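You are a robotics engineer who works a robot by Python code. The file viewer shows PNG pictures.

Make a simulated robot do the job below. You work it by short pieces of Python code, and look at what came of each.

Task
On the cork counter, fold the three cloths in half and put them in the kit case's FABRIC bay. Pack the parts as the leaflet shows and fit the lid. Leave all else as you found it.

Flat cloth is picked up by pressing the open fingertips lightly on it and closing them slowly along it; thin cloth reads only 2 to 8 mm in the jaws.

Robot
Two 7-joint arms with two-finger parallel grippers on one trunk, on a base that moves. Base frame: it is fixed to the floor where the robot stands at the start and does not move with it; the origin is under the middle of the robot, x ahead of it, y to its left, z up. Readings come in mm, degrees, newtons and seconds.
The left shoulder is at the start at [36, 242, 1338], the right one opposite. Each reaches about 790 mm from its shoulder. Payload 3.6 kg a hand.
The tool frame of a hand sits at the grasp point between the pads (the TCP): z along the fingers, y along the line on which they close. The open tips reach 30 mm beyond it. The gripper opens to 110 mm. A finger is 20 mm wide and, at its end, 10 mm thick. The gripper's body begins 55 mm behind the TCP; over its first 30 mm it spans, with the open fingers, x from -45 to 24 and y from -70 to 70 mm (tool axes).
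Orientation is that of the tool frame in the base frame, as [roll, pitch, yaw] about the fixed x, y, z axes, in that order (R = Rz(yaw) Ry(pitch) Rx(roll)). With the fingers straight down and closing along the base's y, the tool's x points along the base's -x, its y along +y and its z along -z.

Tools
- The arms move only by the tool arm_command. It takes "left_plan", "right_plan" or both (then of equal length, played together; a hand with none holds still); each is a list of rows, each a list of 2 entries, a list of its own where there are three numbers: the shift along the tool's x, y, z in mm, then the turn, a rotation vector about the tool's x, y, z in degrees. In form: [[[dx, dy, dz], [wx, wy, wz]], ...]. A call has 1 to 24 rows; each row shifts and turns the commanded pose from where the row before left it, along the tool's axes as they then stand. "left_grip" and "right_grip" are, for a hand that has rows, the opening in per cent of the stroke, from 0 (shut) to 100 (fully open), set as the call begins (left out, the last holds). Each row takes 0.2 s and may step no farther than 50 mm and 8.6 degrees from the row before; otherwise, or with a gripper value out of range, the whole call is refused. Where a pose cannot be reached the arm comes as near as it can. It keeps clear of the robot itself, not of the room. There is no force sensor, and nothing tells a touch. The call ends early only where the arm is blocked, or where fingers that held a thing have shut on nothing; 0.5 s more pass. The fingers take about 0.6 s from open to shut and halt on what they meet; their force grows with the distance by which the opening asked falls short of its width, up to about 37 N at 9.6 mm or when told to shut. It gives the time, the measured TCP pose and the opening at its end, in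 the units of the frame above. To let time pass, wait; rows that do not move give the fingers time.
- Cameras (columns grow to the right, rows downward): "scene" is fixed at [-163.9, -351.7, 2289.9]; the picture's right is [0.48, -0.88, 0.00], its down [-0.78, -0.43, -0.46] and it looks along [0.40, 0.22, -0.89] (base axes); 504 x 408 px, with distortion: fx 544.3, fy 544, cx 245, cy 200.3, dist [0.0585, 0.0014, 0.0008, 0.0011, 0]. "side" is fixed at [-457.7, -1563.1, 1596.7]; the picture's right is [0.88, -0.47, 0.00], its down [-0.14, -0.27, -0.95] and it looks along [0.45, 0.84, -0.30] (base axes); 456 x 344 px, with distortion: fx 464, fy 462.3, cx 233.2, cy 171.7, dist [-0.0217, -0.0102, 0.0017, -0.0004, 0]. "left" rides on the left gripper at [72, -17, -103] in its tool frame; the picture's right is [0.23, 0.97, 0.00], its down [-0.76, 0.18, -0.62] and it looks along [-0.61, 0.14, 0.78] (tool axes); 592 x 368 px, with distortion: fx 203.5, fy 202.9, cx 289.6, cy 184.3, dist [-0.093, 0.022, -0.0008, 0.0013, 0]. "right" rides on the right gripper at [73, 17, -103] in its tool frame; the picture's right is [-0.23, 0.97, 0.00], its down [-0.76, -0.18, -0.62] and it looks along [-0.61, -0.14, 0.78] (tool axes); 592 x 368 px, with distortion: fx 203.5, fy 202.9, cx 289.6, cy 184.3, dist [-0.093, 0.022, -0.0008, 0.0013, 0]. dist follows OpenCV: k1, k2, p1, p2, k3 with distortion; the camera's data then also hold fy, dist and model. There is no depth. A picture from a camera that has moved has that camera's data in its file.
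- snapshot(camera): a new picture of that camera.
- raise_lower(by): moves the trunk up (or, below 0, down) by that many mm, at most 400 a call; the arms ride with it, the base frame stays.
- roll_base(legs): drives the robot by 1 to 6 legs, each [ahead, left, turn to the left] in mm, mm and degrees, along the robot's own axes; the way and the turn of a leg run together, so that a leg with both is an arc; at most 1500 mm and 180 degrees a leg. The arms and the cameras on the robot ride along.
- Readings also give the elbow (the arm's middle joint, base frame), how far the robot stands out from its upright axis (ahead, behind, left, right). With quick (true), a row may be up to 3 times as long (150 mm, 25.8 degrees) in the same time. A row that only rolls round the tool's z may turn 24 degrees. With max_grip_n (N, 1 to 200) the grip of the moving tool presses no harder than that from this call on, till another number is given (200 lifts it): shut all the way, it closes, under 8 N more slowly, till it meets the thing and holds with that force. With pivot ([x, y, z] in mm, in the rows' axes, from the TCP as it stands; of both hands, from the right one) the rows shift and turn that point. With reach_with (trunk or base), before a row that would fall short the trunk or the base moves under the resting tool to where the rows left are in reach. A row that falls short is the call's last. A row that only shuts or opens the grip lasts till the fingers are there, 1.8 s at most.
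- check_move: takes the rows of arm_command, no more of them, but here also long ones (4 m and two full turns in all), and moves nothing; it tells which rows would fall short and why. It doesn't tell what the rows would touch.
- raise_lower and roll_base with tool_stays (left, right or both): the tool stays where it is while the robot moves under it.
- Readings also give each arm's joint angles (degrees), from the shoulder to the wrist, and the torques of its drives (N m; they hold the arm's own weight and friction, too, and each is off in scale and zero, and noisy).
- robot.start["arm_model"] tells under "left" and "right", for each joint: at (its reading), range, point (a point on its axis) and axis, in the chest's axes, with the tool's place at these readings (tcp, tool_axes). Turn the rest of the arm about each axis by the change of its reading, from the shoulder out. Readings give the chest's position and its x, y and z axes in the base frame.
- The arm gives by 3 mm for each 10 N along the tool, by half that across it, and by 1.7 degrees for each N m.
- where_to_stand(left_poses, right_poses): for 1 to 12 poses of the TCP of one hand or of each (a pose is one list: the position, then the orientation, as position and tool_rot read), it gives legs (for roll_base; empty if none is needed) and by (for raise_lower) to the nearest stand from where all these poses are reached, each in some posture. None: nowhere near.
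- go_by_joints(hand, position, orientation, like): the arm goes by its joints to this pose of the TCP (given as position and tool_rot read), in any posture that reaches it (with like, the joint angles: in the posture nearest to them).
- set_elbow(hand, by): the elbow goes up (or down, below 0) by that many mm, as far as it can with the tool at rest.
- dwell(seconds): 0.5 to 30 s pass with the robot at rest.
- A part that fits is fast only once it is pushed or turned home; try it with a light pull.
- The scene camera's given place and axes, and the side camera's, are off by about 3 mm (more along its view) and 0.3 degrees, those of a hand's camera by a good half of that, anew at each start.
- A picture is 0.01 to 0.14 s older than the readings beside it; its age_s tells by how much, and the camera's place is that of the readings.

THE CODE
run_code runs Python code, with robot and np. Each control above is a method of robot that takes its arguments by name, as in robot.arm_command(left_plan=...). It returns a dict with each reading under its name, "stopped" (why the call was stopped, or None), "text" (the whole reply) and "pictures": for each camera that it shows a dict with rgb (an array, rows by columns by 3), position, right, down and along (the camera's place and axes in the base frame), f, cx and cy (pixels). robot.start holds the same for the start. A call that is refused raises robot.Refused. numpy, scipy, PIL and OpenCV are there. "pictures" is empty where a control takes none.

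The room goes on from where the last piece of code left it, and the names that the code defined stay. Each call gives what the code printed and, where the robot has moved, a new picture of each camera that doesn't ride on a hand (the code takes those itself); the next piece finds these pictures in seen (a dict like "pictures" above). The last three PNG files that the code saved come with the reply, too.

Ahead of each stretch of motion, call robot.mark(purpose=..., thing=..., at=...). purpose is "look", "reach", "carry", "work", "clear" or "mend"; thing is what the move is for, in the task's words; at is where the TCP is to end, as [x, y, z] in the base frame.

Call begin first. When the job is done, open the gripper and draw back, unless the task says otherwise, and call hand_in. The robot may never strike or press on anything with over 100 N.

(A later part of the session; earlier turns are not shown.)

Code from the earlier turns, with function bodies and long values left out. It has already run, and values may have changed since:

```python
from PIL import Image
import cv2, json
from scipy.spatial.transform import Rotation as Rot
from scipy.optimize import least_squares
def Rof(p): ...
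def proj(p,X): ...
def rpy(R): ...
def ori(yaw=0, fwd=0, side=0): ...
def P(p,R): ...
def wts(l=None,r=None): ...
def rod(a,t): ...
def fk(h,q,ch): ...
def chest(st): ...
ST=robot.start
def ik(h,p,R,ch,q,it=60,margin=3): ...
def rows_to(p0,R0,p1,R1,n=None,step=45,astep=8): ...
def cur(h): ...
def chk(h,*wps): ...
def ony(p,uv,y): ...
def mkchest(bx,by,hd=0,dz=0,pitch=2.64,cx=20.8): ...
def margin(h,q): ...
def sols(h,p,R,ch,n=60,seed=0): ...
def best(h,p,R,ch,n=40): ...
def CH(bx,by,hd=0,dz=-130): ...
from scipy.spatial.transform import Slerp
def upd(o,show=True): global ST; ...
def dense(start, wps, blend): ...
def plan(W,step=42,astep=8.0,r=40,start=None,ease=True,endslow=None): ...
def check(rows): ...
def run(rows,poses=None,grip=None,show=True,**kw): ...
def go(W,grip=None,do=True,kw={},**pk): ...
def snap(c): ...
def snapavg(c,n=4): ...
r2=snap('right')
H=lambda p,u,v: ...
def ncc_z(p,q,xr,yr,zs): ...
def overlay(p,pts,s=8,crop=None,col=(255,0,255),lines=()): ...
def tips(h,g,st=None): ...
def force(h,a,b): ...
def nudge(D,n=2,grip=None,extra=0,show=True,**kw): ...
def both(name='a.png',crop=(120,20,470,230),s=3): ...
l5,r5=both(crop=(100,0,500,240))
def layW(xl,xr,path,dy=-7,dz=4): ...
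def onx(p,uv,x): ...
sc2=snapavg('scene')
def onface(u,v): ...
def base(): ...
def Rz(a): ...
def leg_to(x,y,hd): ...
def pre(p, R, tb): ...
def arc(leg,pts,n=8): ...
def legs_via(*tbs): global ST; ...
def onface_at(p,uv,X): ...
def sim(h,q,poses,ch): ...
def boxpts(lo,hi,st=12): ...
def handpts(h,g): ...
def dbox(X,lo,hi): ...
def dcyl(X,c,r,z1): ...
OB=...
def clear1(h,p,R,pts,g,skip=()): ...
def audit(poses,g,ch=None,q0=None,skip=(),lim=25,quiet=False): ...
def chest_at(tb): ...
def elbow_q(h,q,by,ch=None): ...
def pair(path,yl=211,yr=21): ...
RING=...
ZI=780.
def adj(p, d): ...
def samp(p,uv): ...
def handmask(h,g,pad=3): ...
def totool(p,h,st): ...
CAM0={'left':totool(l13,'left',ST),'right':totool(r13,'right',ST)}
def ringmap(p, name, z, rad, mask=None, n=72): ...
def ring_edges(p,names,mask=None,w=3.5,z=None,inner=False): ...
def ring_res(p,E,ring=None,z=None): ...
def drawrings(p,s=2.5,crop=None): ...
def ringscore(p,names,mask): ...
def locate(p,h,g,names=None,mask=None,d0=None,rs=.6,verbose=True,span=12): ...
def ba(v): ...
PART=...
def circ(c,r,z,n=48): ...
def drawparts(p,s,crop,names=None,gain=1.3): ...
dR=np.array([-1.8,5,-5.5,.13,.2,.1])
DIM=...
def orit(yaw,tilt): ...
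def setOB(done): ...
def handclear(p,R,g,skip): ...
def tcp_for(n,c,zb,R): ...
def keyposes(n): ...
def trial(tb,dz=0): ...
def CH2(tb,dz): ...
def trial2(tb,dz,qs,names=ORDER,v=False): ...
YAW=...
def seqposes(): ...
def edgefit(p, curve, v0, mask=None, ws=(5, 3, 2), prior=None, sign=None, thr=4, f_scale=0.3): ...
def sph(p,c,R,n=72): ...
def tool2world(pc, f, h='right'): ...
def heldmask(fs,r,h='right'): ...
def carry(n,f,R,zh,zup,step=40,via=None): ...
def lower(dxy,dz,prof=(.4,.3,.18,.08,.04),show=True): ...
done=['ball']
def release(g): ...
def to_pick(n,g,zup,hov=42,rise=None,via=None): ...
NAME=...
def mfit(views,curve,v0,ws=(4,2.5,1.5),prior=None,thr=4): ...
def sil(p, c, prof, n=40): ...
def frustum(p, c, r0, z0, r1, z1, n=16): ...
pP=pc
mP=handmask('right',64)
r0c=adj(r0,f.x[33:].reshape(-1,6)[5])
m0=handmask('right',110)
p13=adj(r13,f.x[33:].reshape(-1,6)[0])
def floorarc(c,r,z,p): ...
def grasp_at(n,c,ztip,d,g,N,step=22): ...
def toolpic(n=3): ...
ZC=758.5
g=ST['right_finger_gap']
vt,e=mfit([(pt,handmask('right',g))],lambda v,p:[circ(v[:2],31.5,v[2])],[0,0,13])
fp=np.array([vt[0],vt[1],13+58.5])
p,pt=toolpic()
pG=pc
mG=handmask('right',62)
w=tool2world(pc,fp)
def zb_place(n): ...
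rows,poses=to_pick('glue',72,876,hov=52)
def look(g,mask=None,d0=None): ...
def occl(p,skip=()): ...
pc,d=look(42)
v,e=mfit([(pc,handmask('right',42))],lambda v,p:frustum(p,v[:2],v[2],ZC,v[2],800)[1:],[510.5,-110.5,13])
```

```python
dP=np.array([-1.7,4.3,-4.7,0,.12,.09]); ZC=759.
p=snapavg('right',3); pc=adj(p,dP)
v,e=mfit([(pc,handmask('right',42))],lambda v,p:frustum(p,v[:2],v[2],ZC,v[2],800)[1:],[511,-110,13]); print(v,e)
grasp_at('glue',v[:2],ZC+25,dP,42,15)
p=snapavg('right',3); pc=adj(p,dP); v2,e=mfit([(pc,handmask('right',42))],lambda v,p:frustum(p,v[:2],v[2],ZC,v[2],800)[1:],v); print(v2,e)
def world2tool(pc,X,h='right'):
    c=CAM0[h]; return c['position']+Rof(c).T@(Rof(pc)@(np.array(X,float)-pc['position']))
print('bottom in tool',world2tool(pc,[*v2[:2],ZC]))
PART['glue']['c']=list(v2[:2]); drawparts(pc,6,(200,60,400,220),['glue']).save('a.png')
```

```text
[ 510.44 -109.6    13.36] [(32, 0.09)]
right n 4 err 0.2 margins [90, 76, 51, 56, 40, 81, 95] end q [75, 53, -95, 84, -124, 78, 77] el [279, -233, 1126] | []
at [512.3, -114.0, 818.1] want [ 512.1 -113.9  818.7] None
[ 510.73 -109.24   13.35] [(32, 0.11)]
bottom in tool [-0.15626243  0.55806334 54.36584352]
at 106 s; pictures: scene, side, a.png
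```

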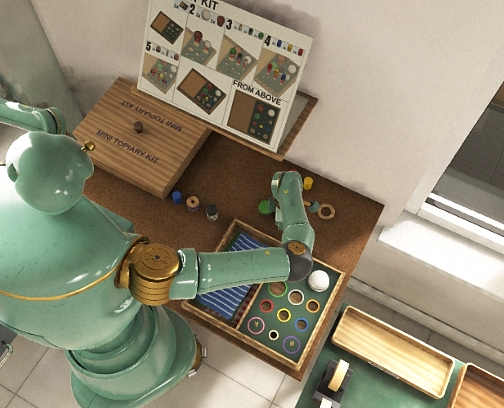

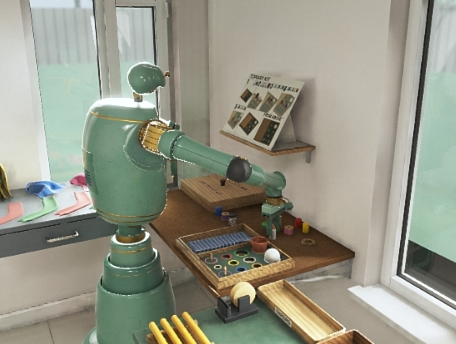

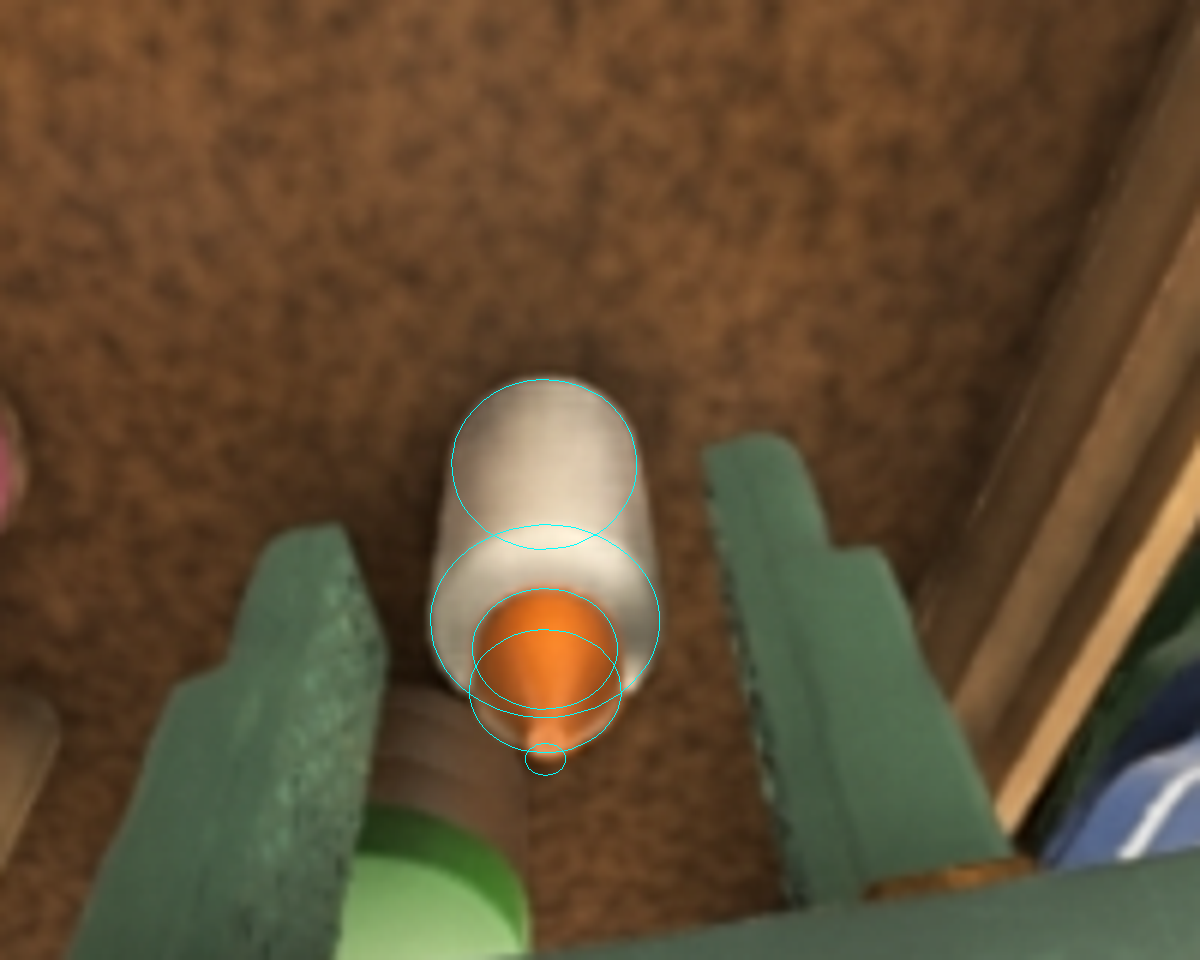

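```python
HELD=None
_handpts=handpts
def handpts(h,g):
    S=_handpts(h,g)
    if HELD is not None and h=='right': S['held']=HELD
    return S
def sethold(fb,r,H,axis=(0,0,-1)):
    global HELD
    ax=np.array(axis,float); a=np.cross(ax,[0,1,0]); a/=np.linalg.norm(a); b=np.cross(ax,a); t=np.linspace(0,6.28,14)[:,None]
    HELD=np.vstack([np.array(fb)+ax*z+r*(np.cos(t)*a+np.sin(t)*b) for z in np.linspace(0,H,5)])
def heldm(pad=3):
    m=np.zeros((368,592),'u1'); cv2.fillConvexPoly(m,cv2.convexHull(proj(CAM0['right'],HELD).astype('i4')),1); return cv2.dilate(m,np.ones((2*pad+1,2*pad+1),'u1'))
def close_on(n,N=16):
    return nudge({'right':(0,0,0)},n=1,grip={'right':0},max_grip_n=N)
OFF=np.array([-1.7,4.2,-4.0])
def carry2(n,fb,via,zh=790,step=40,r=25,do=True):
    yp,yq,t=YAW[n]; R=orit(yq,t); p0,R0=cur('right'); tgt=np.array([*RING[n][:2],zh])-R@np.array(fb)-OFF
    robot.mark(purpose='carry',thing=NAME[n],at=(tgt+[0,0,zb_place(n)-zh]).round().tolist())
    W=[]
    for (x,y,z,s) in via:
        base_xy=p0[:2] if s==0 else tgt[:2] if s==1 else np.array([x,y])
        W.append((np.r_[base_xy,z],orit(yp+(yq-yp)*s,t)))
    W.append((tgt,R))
    rows,poses=plan({'right':W},step=step,r=r,endslow=[.5,.25])
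    _,fine=plan({'right':W},step=14,astep=4,r=r,ease=False)
    audit({'right':[(p+OFF,R) for p,R in fine['right']]},ST['right_finger_gap'],skip=[n],lim=14)
    if check(rows) and do: run(rows,poses,show=False); print(ST['right_position'],ST['right_tool_rot'],ST['right_finger_gap'],ST['right_joint angles'],ST['stopped'])
close_on('glue')
p=snapavg('right',3); pc=adj(p,dP); g=ST['right_finger_gap']; v2,e=mfit([(pc,handmask('right',g,1))],lambda v,p:frustum(p,v[:2],13.3,ZC,13.3,800)[1:],v2[:2]); print(v2,e)
fb=world2tool(pc,[*v2[:2],ZC]); print(fb); sethold(fb,13.3,62); pg=p
carry2('glue',fb,[(0,0,856,0),(462,-165,895,.3),(0,0,892,1)],do=False)
```

```text
right moved [0.4 0.2 0.5] at [512.7, -113.8, 818.6] [-180.0, 0.0, -65.1] gap 24.6 dF [-2.6 -0.6  2.5]
[ 512.33 -108.84] [(17, 0.06)]
[ 0.26173777 -0.78339449 55.071776  ]
right n 26 err 0.3 margins [88, 49, 44, 36, 40, 78, 95] end q [75, 95, -103, 103, -114, 65, 72] el [80, -317, 1202] | [(('insert', 'held'), 9, 25), (('pot', 'held'), 13, 16), (('ball', 'held'), 14, 18)]
check 11 rows: every row is in reach
at 108 s; pictures: scene, side
```

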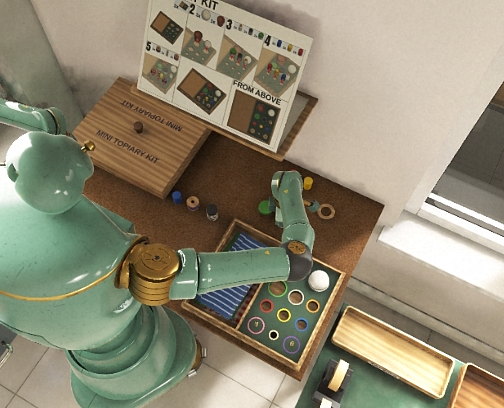

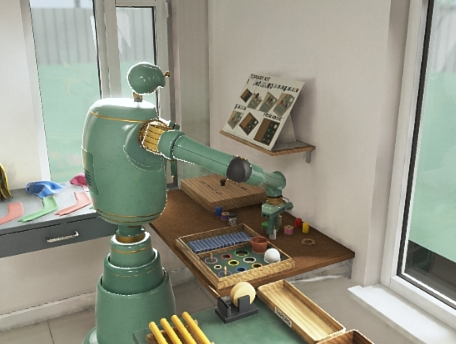

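```python
carry2('glue',fb,[(0,0,856,0),(462,-165,895,.3),(0,0,892,1)],zh=788)
def locate(p,h,g,names=None,mask=None,d0=None,rs=.25,verbose=True):
    names=names or list(RING); m=handmask(h,g)
    if mask is not None: m=m|mask
    d=np.array(d0,float); d00=d.copy(); rp=np.array([-.1,.12,.09]) if h=='right' else d00[3:]
    for w in (3.5,2.5,2):
        E=ring_edges(adj(p,d),names,m,w=w)
        d=least_squares(lambda v:np.r_[ring_res(adj(p,v),E),(v[3:]-rp)/rs*.6,(v[:3]-d00[:3])*.3],d,loss='soft_l1',f_scale=.3).x
    r=ring_res(adj(p,d),E)
    if verbose: print('locate',d.round(2),'n',len(E),sorted({e[0] for e in E}),'rms',np.round(np.sqrt(np.median(r**2)),2))
    return d,E
def hovercheck(n,fb,r,name='a.png',curve=None):
    g=ST['right_finger_gap']; p=snapavg('right',4); m=heldm(2)|occl(p,skip=[n])
    d,E=locate(p,'right',g,names=[k for k in RING if k not in done or k in('pink','purple')],mask=m,d0=dP); pc=adj(p,d)
    w=tool2world(pc,fb); print('bottom',w.round(2),'ring',np.round(RING[n][:2],2),'corr',(np.array(RING[n][:2])-w[:2]).round(2))
    q=dict(pc); q['rgb']=np.clip(p['rgb']*1.25,0,255).astype('u1')
    I=overlay(q,[],6,(190,50,400,220),lines=[circ(RING[n],RING[n][2],ZI),circ(w,r,w[2])]); I2=drawrings(pc,2.13)
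    Image.fromarray(np.vstack([np.array(I),np.array(I2)[:520]])).save(name); return pc,w
pc,w=hovercheck('glue',fb,13.3)
print(mfit([(pc,handmask('right',g,1))],lambda v,p:frustum(p,v[:2],13.3,w[2],13.3,w[2]+41)[1:],w[:2],ws=(2,1.5)))
```

```text
right n 26 err 0.3 margins [88, 49, 44, 36, 40, 78, 95] end q [75, 95, -103, 103, -114, 64, 72] el [81, -317, 1201] | [(('insert', 'held'), 7, 25), (('pot', 'held'), 13, 16), (('ball', 'held'), 14, 18)]
check 11 rows: every row is in reach
[317.3, -310.3, 846.3] [-179.9, 0.1, -80.1] 24.6 [71.3, 95.3, -99.3, 102.2, -113.2, 64.6, 71.1] None
locate [-2.25  3.33 -3.1  -0.09  0.08  0.1 ] n 226 ['blue', 'dowel', 'glue', 'green', 'purple', 'yellow'] rms 0.12
bottom [ 316.68 -306.37  787.78] ring [ 317.44 -306.25] corr [0.76 0.11]
(array([ 316.8 , -306.52]), [(18, 0.04)])
at 110 s; pictures: scene, side, a.png
```

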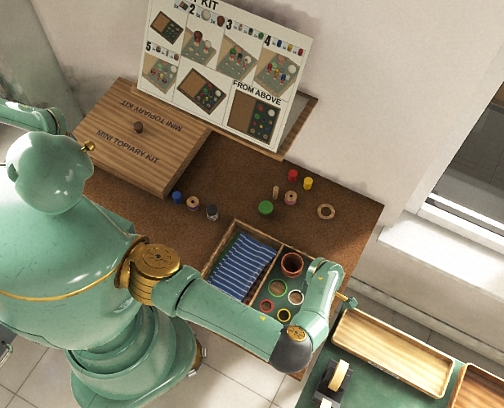

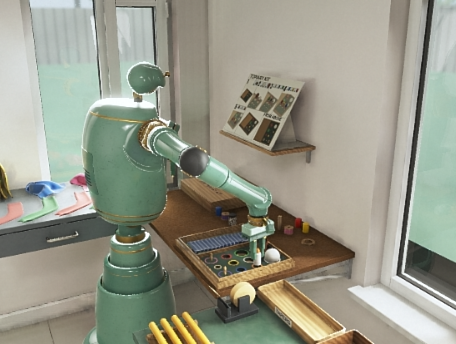

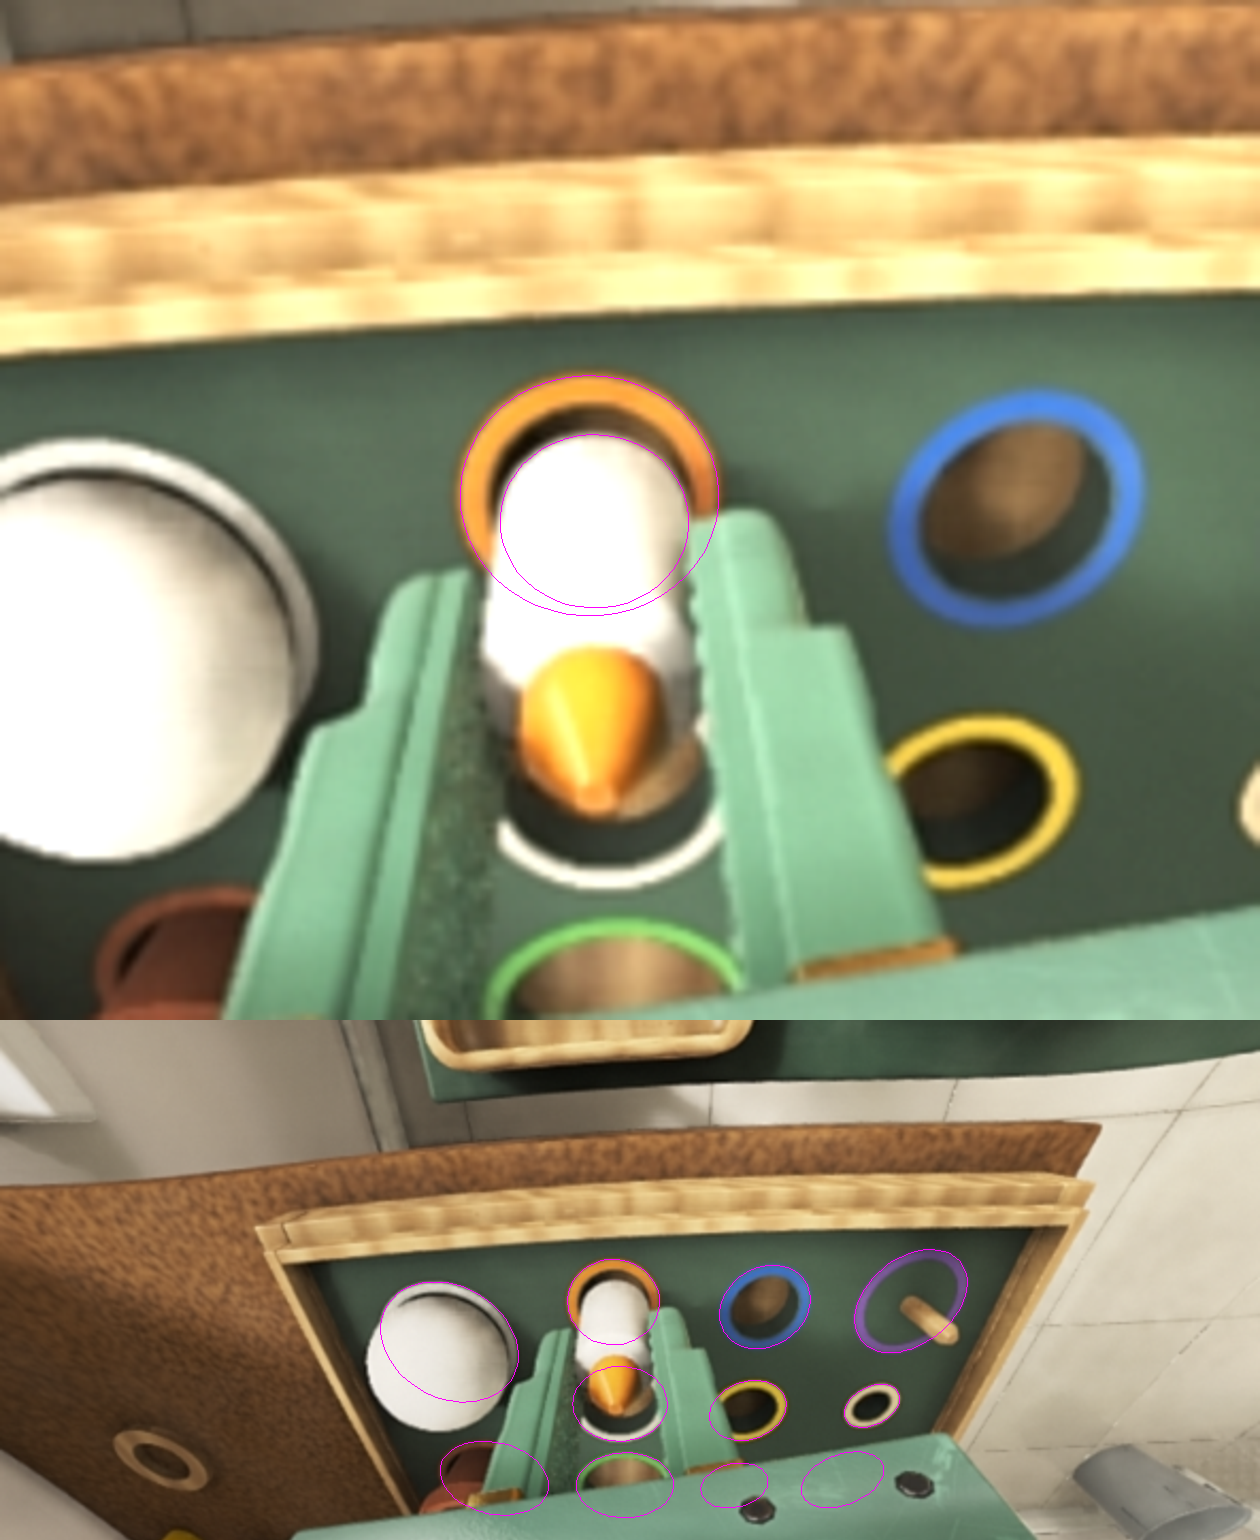

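```python
def insert(n,w,zin=775.5,zend=763.):
    mv=lower(np.array(RING[n][:2])-w[:2],zin-w[2],prof=(.35,.35,.3))
    if mv[2]>zin-w[2]+1.8: print('BLOCKED?'); return False
    mv=lower((0,0),zend-zin,prof=(.55,.33,.12)); return True
ok=insert('glue',w)
pc,w=hovercheck('glue',fb,13.3)
```

```text
asked [  0.8   0.1 -12.3] moved [  1.1   0.6 -13.2] at [318.4, -309.7, 833.1] [180.0, 0.1, -80.1] gap 24.6 dF [ 0.3  0.3 -1.9]
asked [  0.    0.  -12.5] moved [  0.   -0.1 -10.2] at [318.4, -309.8, 822.9] [-179.9, 0.0, -80.1] gap 24.6 dF [-0.3 -1.4  4.5]
locate [-2.04  3.57 -3.36 -0.08  0.14  0.11] n 124 ['blue', 'dowel', 'purple', 'yellow'] rms 0.11
bottom [ 317.89 -305.65  764.21] ring [ 317.44 -306.25] corr [-0.45 -0.6 ]
at 112 s; pictures: scene, side, a.png
```

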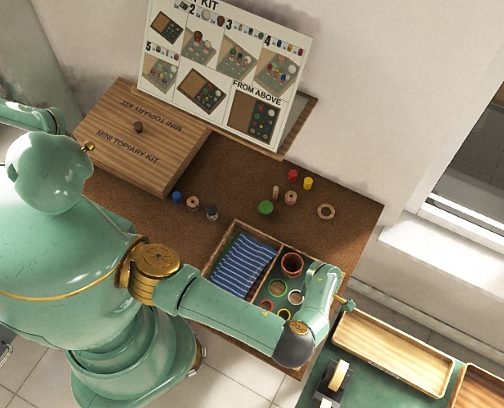

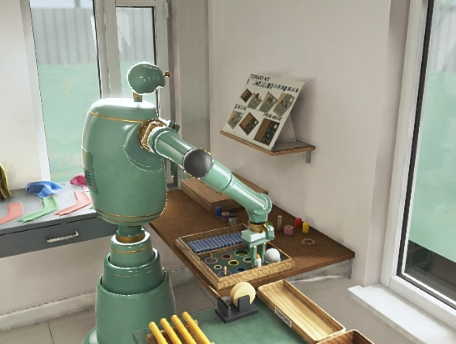

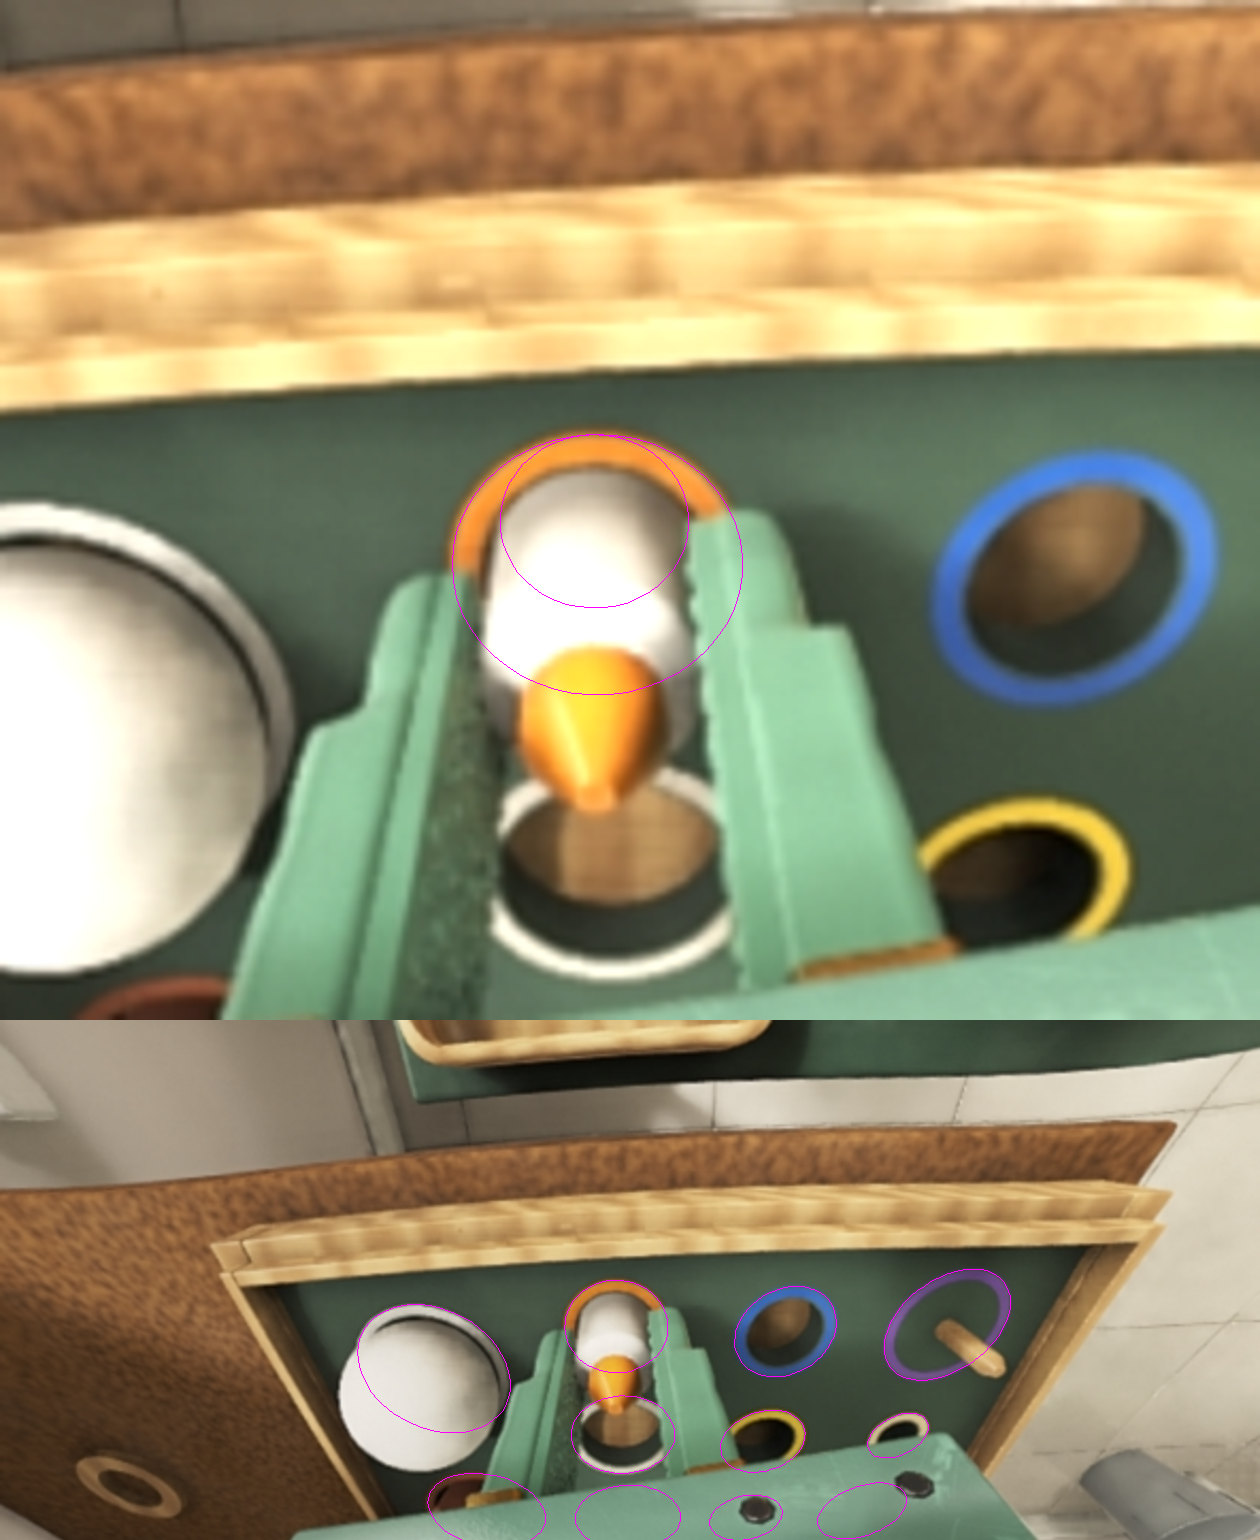

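```python
def leave(n,g,nxt,g2,zup,hov=42,via=None,k=2):
    global HELD
    p0=cur('right')[0]; robot.mark(purpose='clear',thing=NAME[n],at=[float(p0[0]),float(p0[1]),zup])
    o=nudge({'right':(0,0,0.8)},n=1,grip={'right':g},max_grip_n=200); HELD=None; done.append(n); setOB(done)
    rows,poses=to_pick(nxt,max(g,g2),zup,hov=hov,via=via)
    if check(rows):
        if g2>g: run({'right':rows['right'][:k]},None,show=False); run({'right':rows['right'][k:]},None,{'right':g2},show=False)
        else: run(rows,None,show=False)
    print(ST['right_position'],ST['right_tool_rot'],ST['right_finger_gap'],ST['right_joint angles'],ST['stopped'])
leave('glue',36,'dark',52,878,hov=42)
pD=adj(snapavg('right',3),dP); mD=handmask('right',52)
pr5=adj(r5,dR); m5=handmask('right',9)
print(mfit([(pD,mD),(pr5,m5),(p13,None)],lambda v,p:[circ(v[:2],v[3],v[2])],[430,88,812,17.5]))
print(mfit([(pD,mD),(pr5,m5),(p13,None)],lambda v,p:[circ(v[:2],v[3],v[2])],[434,161,787,19.2]))
print(mfit([(pr5,m5),(p13,None),(adj(r2,dR),None)],lambda v,p:[circ(v[:2],v[3],v[2])],[426,215,799,13.5]))
drawparts(pD,6,(200,60,400,220),['dark']).save('a.png')
```

```text
right moved [ 0.3  0.1 -1.7] at [318.7, -309.7, 821.2] [-179.9, 0.0, -80.1] gap 35.7 dF [ 0.5  1.6 -4.5]
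right n 12 err 0.1 margins [92, 50, 51, 22, 24, 67, 57] end q [76, 39, -94, 110, -140, 96, 115] el [326, -176, 1113] | []
check 13 rows: every row is in reach
[431.9, 82.4, 866.8] [-179.9, 0.1, -70.2] 51.7 [80.1, 39.4, -97.6, 110.5, -137.0, 92.7, 116.7] None
(array([432.43,  90.25, 811.15,  16.99]), [(39, 0.63), (43, 0.42), (48, 0.1)])
(array([435.55, 162.38, 786.71,  19.03]), [(45, 0.76), (48, 0.07), (48, 0.13)])
(array([427.32, 214.25, 798.99,  13.33]), [(48, 0.22), (48, 0.11), (45, 0.13)])
at 116 s; pictures: scene, side, a.png
```

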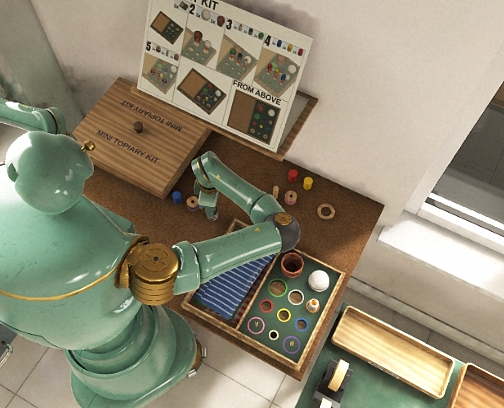

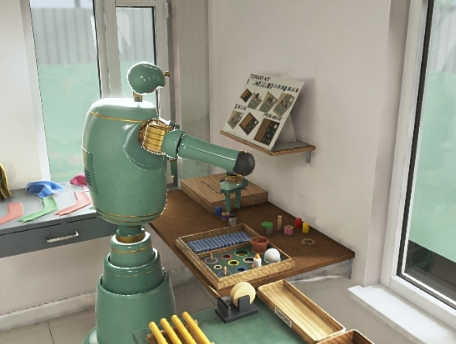

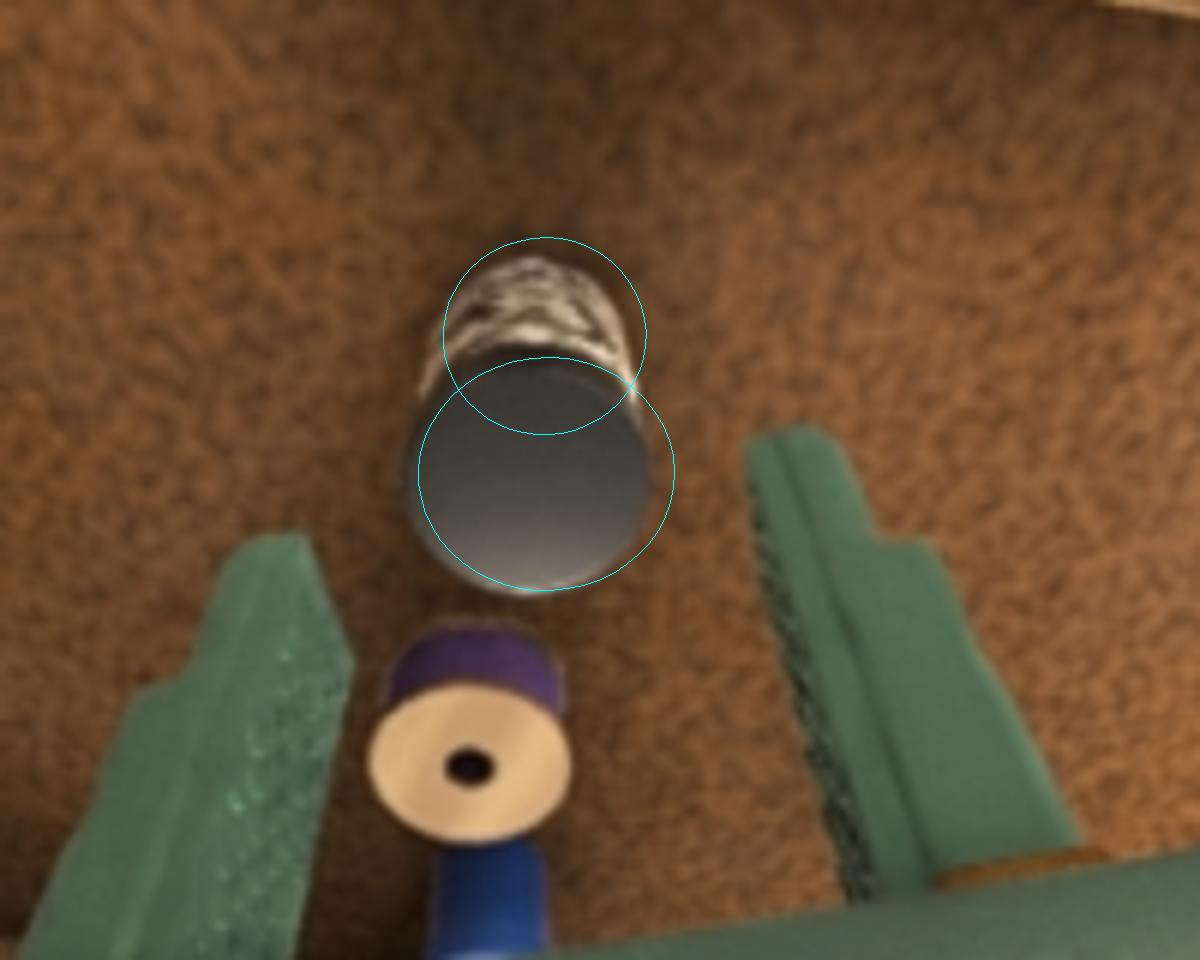

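```python
PART['purple']['c']=[435.5,162.4]; PART['blue']['c']=[427.3,214.2]
pD=adj(snapavg('right',3),dR)
print('spool check',mfit([(pD,mD)],lambda v,p:[circ(v[:2],19.03,v[2]),circ(v[:2],4.8,v[2],20)],[435.5,162.4,786.7]))
v,e=mfit([(pD,mD)],lambda v,p:[circ(v[:2],v[2],811.1)],[432.4,90,17],ws=(3,2,1.5)); print(v,e)
grasp_at('dark',v[:2],ZC+29,dR,52,15)
pc=adj(snapavg('right',4),dR); print(mfit([(pc,handmask('right',52)),(pD,mD)],lambda v,p:[circ(v[:2],v[3],v[2])],[*v[:2],811.1,17],ws=(2,1.5)))
v2,e=mfit([(pc,handmask('right',52))],lambda v,p:[circ(v[:2],v[2],811.1)],v,ws=(2,1.5)); print(v2,e,world2tool(pc,[*v2[:2],ZC]))
close_on('dark'); g=ST['right_finger_gap']
pc=adj(snapavg('right',4),dR); v3,e=mfit([(pc,handmask('right',g,1))],lambda v,p:[circ(v[:2],v2[2],811.1)],v2[:2],ws=(3,2,1.5)); fb=world2tool(pc,[*v3[:2],ZC]); print(v3,e,fb)
PART['dark']['c']=list(v3); PART['dark']['prof']=[(17,ZC-ZC),(17,811.1-ZC)]; drawparts(pc,6,(200,60,400,220),['dark']).save('a.png')
```

```text
spool check (array([435.2 , 160.99, 787.46]), [(64, 0.08)])
[432.27  89.76  17.4 ] [(43, 0.22)]
right n 4 err 0.2 margins [92, 59, 48, 35, 24, 73, 54] end q [75, 36, -99, 104, -140, 88, 118] el [328, -164, 1100] | []
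at [433.9, 85.0, 823.2] want [434.1  84.8 823.5] None
(array([432.26,  90.97, 808.86,  17.62]), [(40, 0.27), (45, 0.21)])
[432.62  89.43  17.28] [(39, 0.24)] [ 1.89871918  0.5043118  58.78509577]
right moved [ 0.3 -0.2  0.2] at [434.2, 84.8, 823.4] [-179.7, -0.2, -69.7] gap 33.8 dF [2.4 2.3 0.3]
[433.44  89.77] [(29, 0.24)] [ 1.16407285e+00 -3.99062878e-02  5.90559653e+01]
at 119 s; pictures: scene, side, a.png
```

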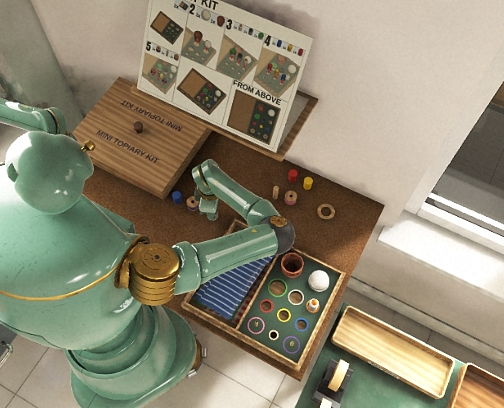

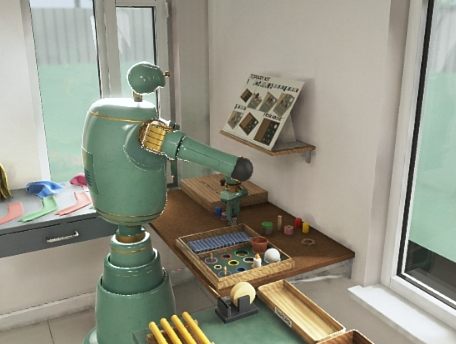

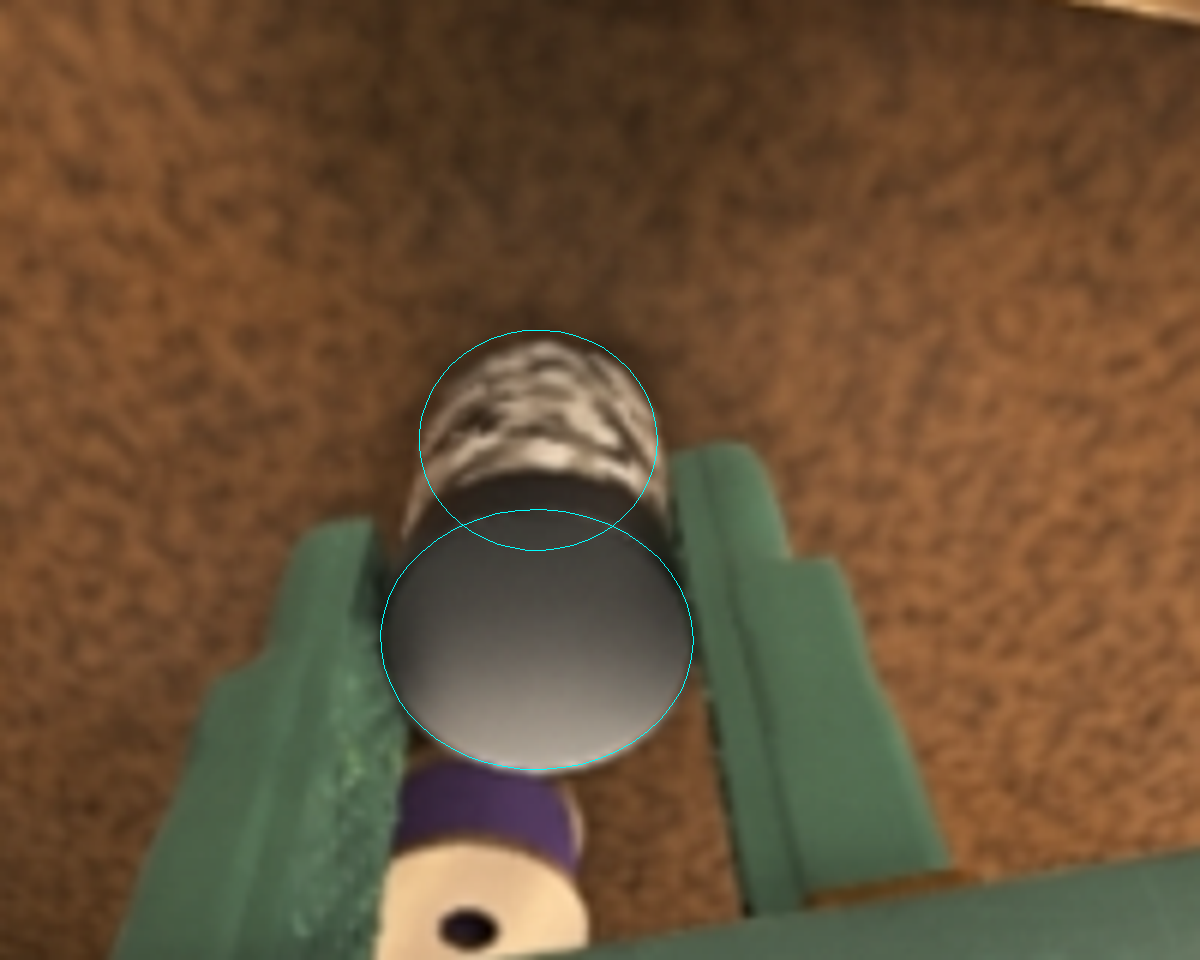

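```python
v3,e=mfit([(pc,handmask('right',g,1))],lambda v,p:[circ(v[:2],17.6,809)],[433.2,91],ws=(2,1.5)); fb=world2tool(pc,[*v3[:2],ZC]); print(v3,e,fb)
DIM['dark']=(17.6,50,29); sethold(fb,17.6,50)
carry2('dark',fb,[(0,0,874,0),(330,-140,882,.7),(0,0,880,1)],zh=787)
pc,w=hovercheck('dark',fb,17.)
```

```text
[433.27  91.18] [(29, 0.23)] [-0.2169269  -0.37132653 59.05542205]
right n 31 err 0.3 margins [90, 51, 42, 15, 24, 71, 55] end q [77, 94, -105, 112, -122, 67, 74] el [86, -316, 1199] | [(('insert', 'held'), 6, 30)]
check 13 rows: every row is in reach
[317.7, -256.9, 850.1] [179.9, 0.3, -70.3] 33.8 [73.8, 94.5, -101.0, 112.0, -120.7, 67.7, 72.6] None
locate [-1.57  3.83 -3.4  -0.14  0.21  0.2 ] n 321 ['blue', 'dark', 'dowel', 'green', 'pink', 'purple', 'yellow'] rms 0.12
bottom [ 316.3  -252.24  787.43] ring [ 317.45 -253.14] corr [ 1.15 -0.9 ]
at 123 s; pictures: scene, side, a.png
```

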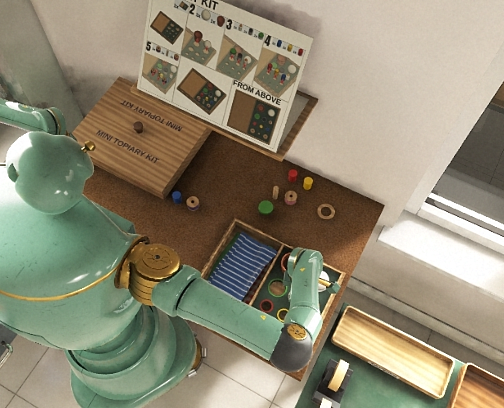

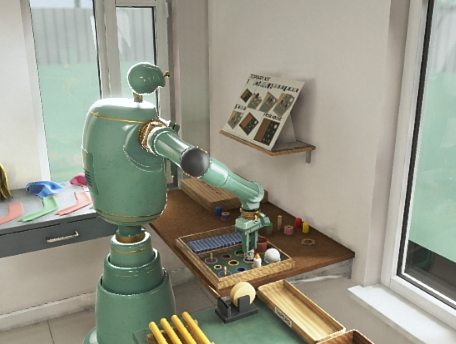

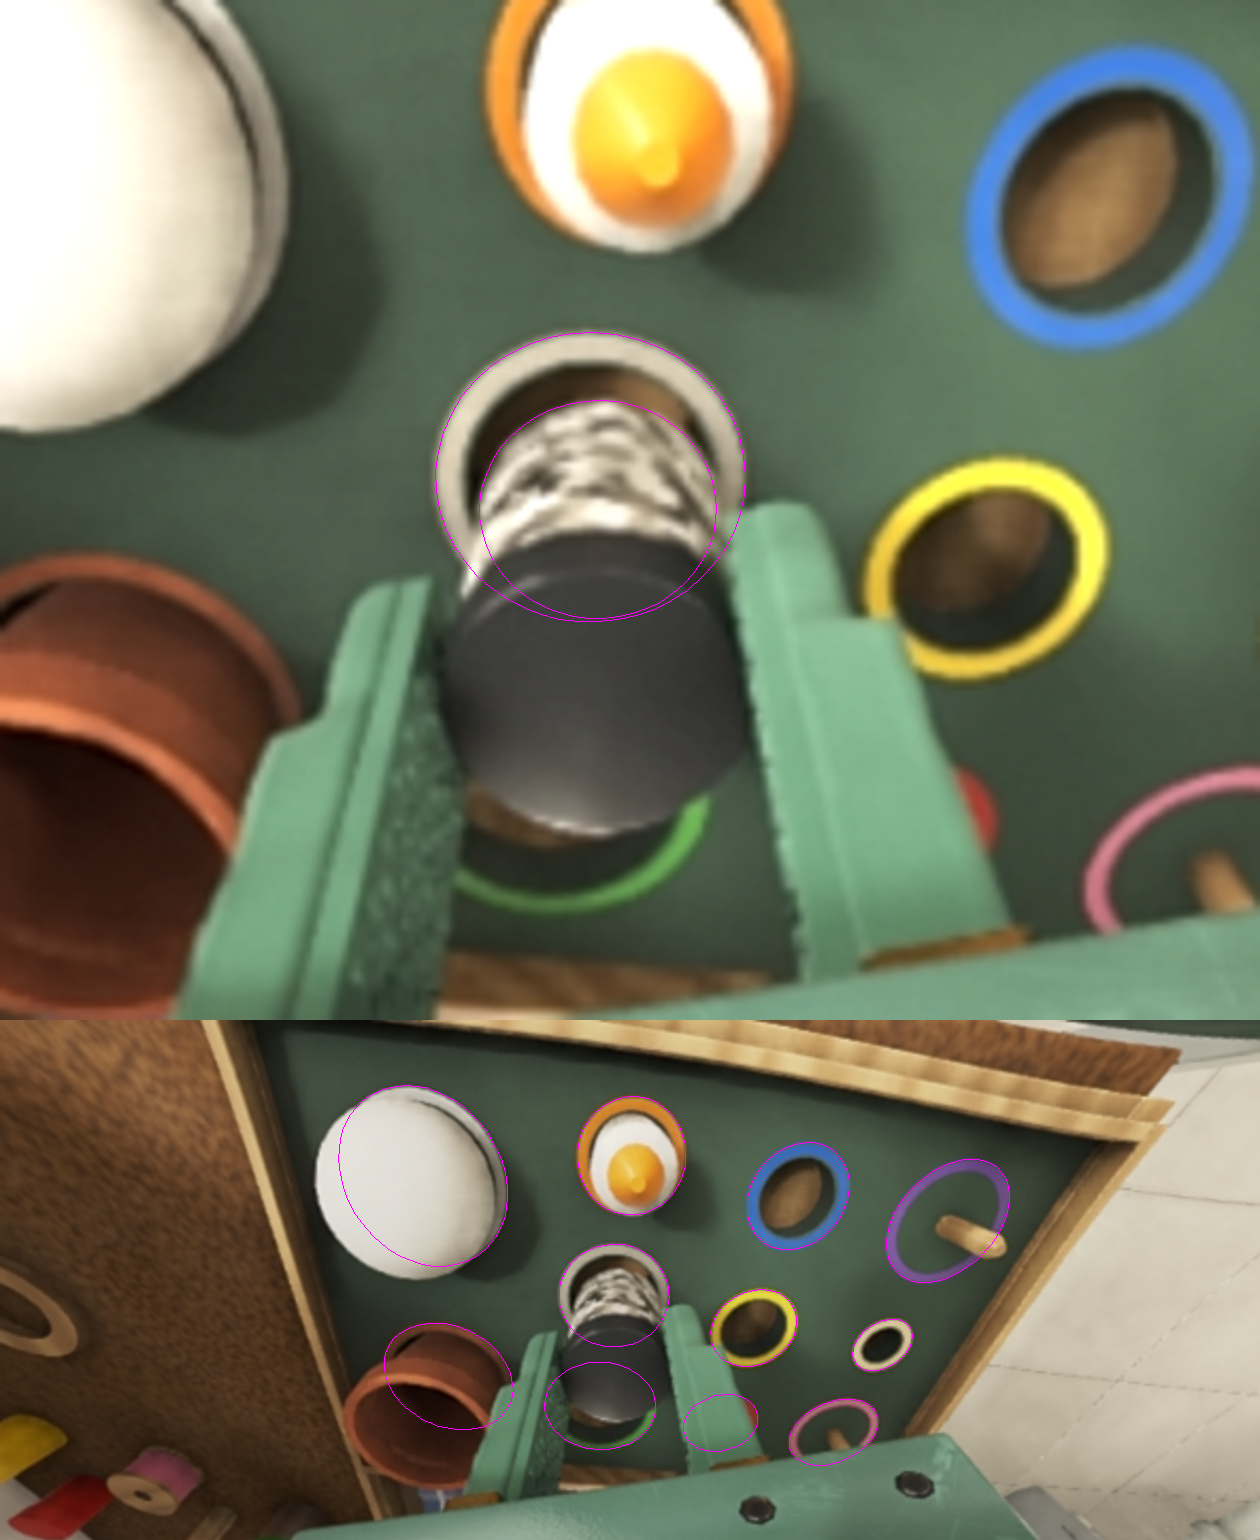

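```python
ok=insert('dark',w)
pc,w=hovercheck('dark',fb,17.)
```

```text
asked [  1.2  -0.9 -11.9] moved [  0.9  -0.8 -11.8] at [318.6, -257.7, 838.3] [179.9, 0.3, -70.3] gap 33.8 dF [ 1.1 -0.3 -0.3]
asked [  0.    0.  -12.5] moved [  0.3  -0.1 -10.1] at [318.9, -257.8, 828.2] [180.0, 0.2, -70.3] gap 33.8 dF [-1.1  0.5  7.2]
locate [-1.78  4.09 -3.22 -0.17  0.13  0.2 ] n 249 ['blue', 'dowel', 'green', 'purple', 'yellow'] rms 0.14
bottom [ 317.56 -253.15  765.84] ring [ 317.45 -253.14] corr [-0.11  0.  ]
at 125 s; pictures: scene, side, a.png
```

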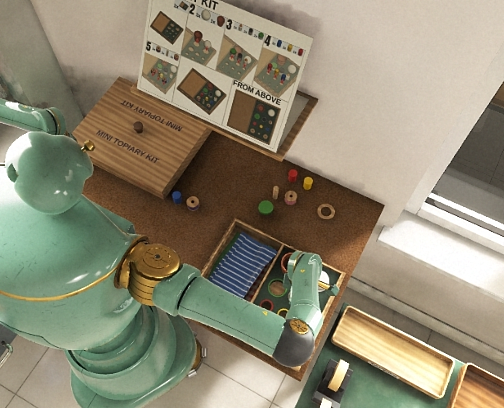

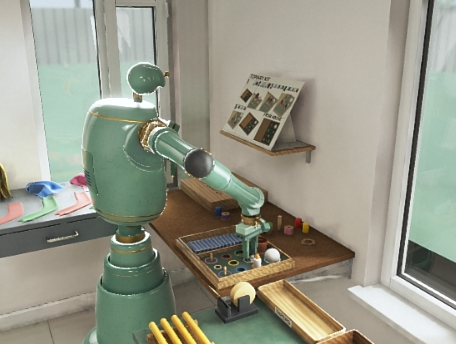

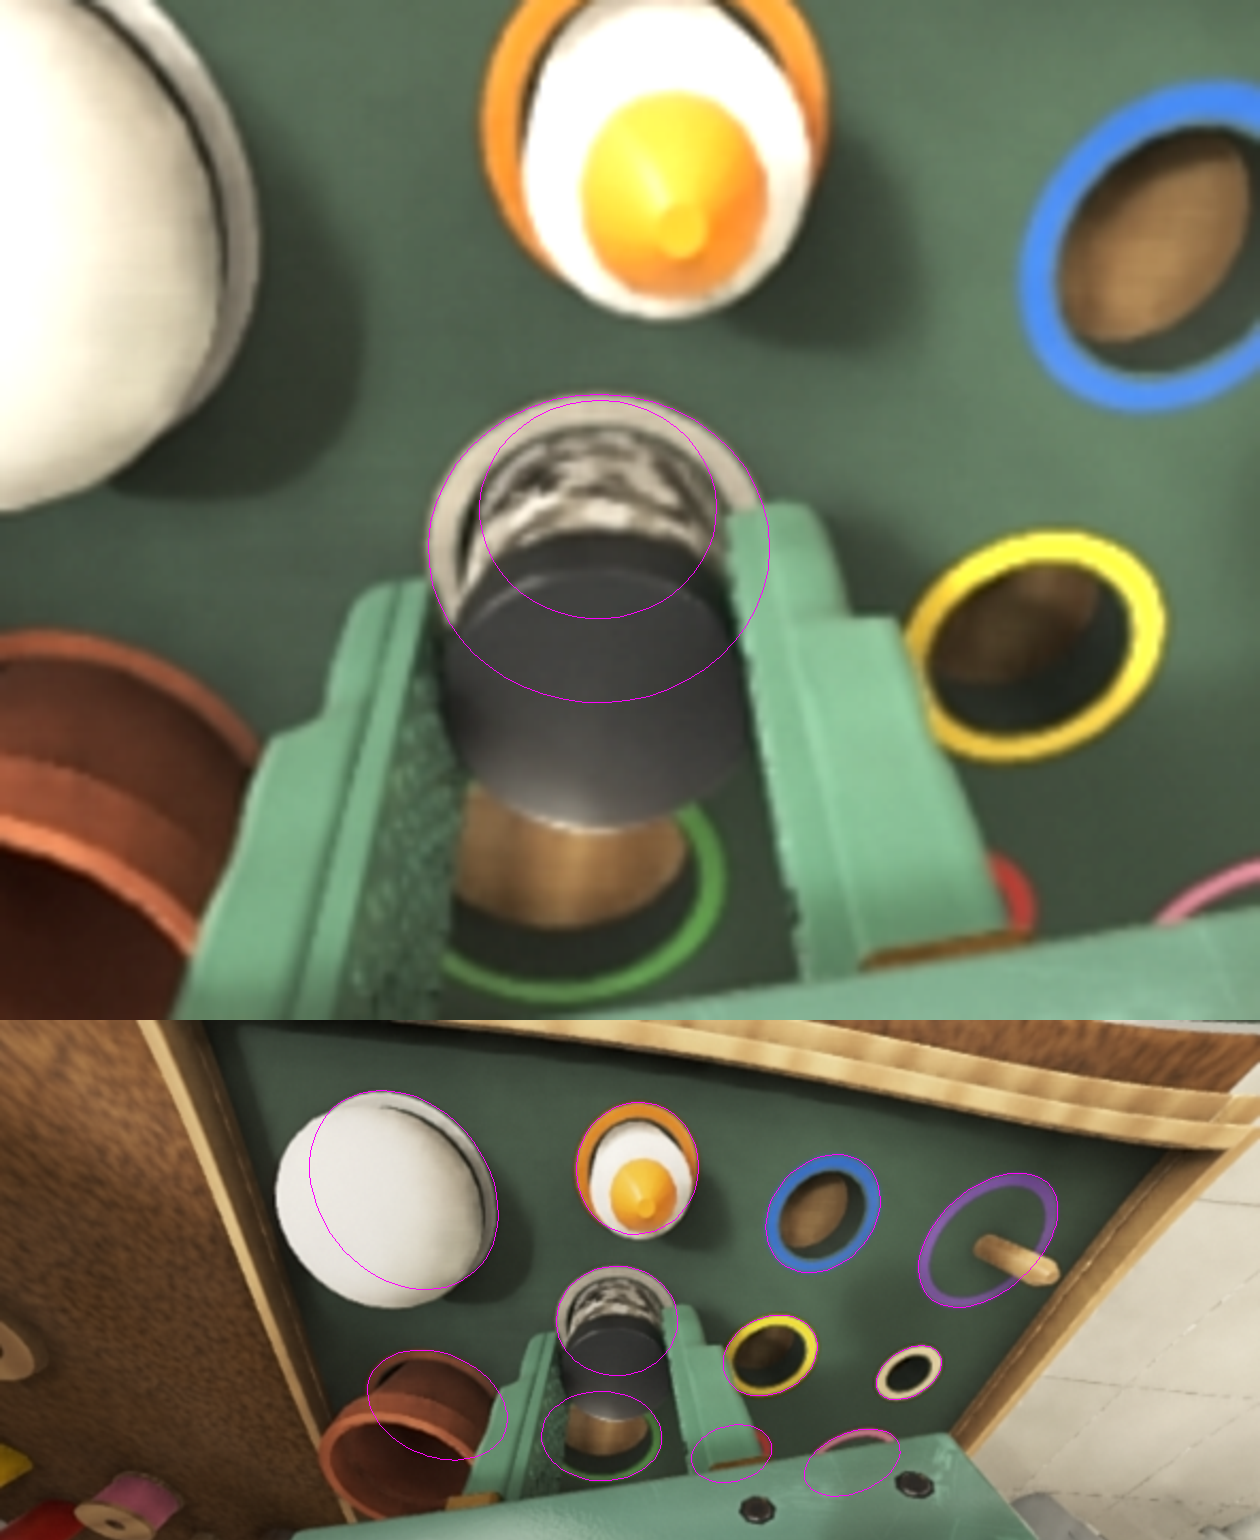

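```python
DIM['green']=(22.5,42,25)
def to_pick(n,g,zup,hov=42,rise=None,via=None):
    yp,yq,t=YAW[n]; R=orit(yp,t); a=tcp_for(n,PART[n]['c'],ZC,R)-OFF; p0,R0=cur('right')
    robot.mark(purpose='reach',thing=NAME[n],at=a.round().tolist())
    hv=a+[0,0,hov]; sl=Slerp([0,1],Rot.from_matrix([R0,R]))
    W=[(np.r_[p0[:2],zup],R0)]+[(np.array(v[:3],float),sl(v[3]).as_matrix()) for v in (via or [])]+([(np.r_[hv[:2],zup],R)] if zup>hv[2]+8 and not via else [])+[(hv,R)]
    rows,poses=plan({'right':W},r=28,endslow=[.5,.25]); _,fine=plan({'right':W},r=28,step=14,astep=4,ease=False)
    audit({'right':[(p+OFF,R) for p,R in fine['right'][2:]]},g,lim=14)
    return rows,poses
leave('dark',44,'green',62,876,hov=34,via=[(440,-135,872,.7)])
pN=adj(snapavg('right',4),dP); mN=handmask('right',62)
print(mfit([(pN,mN),(pG,mG)],lambda v,p:[circ(v[:2],v[3],v[2])],[522,-48,801,22.5]))
print('dowel',mfit([(pN,mN)],lambda v,p:frustum(p,v[:2],v[3],ZC,v[3],v[2]),[586,-49,822,8]))
PART['green']['prof']=[(22.5,0),(22.5,42)]; drawparts(pN,6,(200,60,400,220),['green']).save('a.png')
```

```text
right moved [-0.6  0.1 -2. ] at [318.3, -257.7, 826.2] [180.0, 0.2, -70.3] gap 43.9 dF [ 2.6  0.2 -9.5]
right n 22 err 0.3 margins [89, 52, 48, 29, 37, 80, 100] end q [81, 47, -97, 88, -125, 84, 49] el [305, -212, 1138] | []
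check 10 rows: every row is in reach
[523.8, -51.7, 850.7] [-180.0, 0.2, -30.2] 61.9 [82.6, 47.2, -98.9, 87.2, -123.2, 83.1, 48.7] None
(array([522.86, -48.07, 800.75,  22.46]), [(46, 0.14), (48, 0.09)])
dowel (array([586.01, -48.59, 819.69,   8.19]), [(71, 0.1)])
at 129 s; pictures: scene, side, a.png
```

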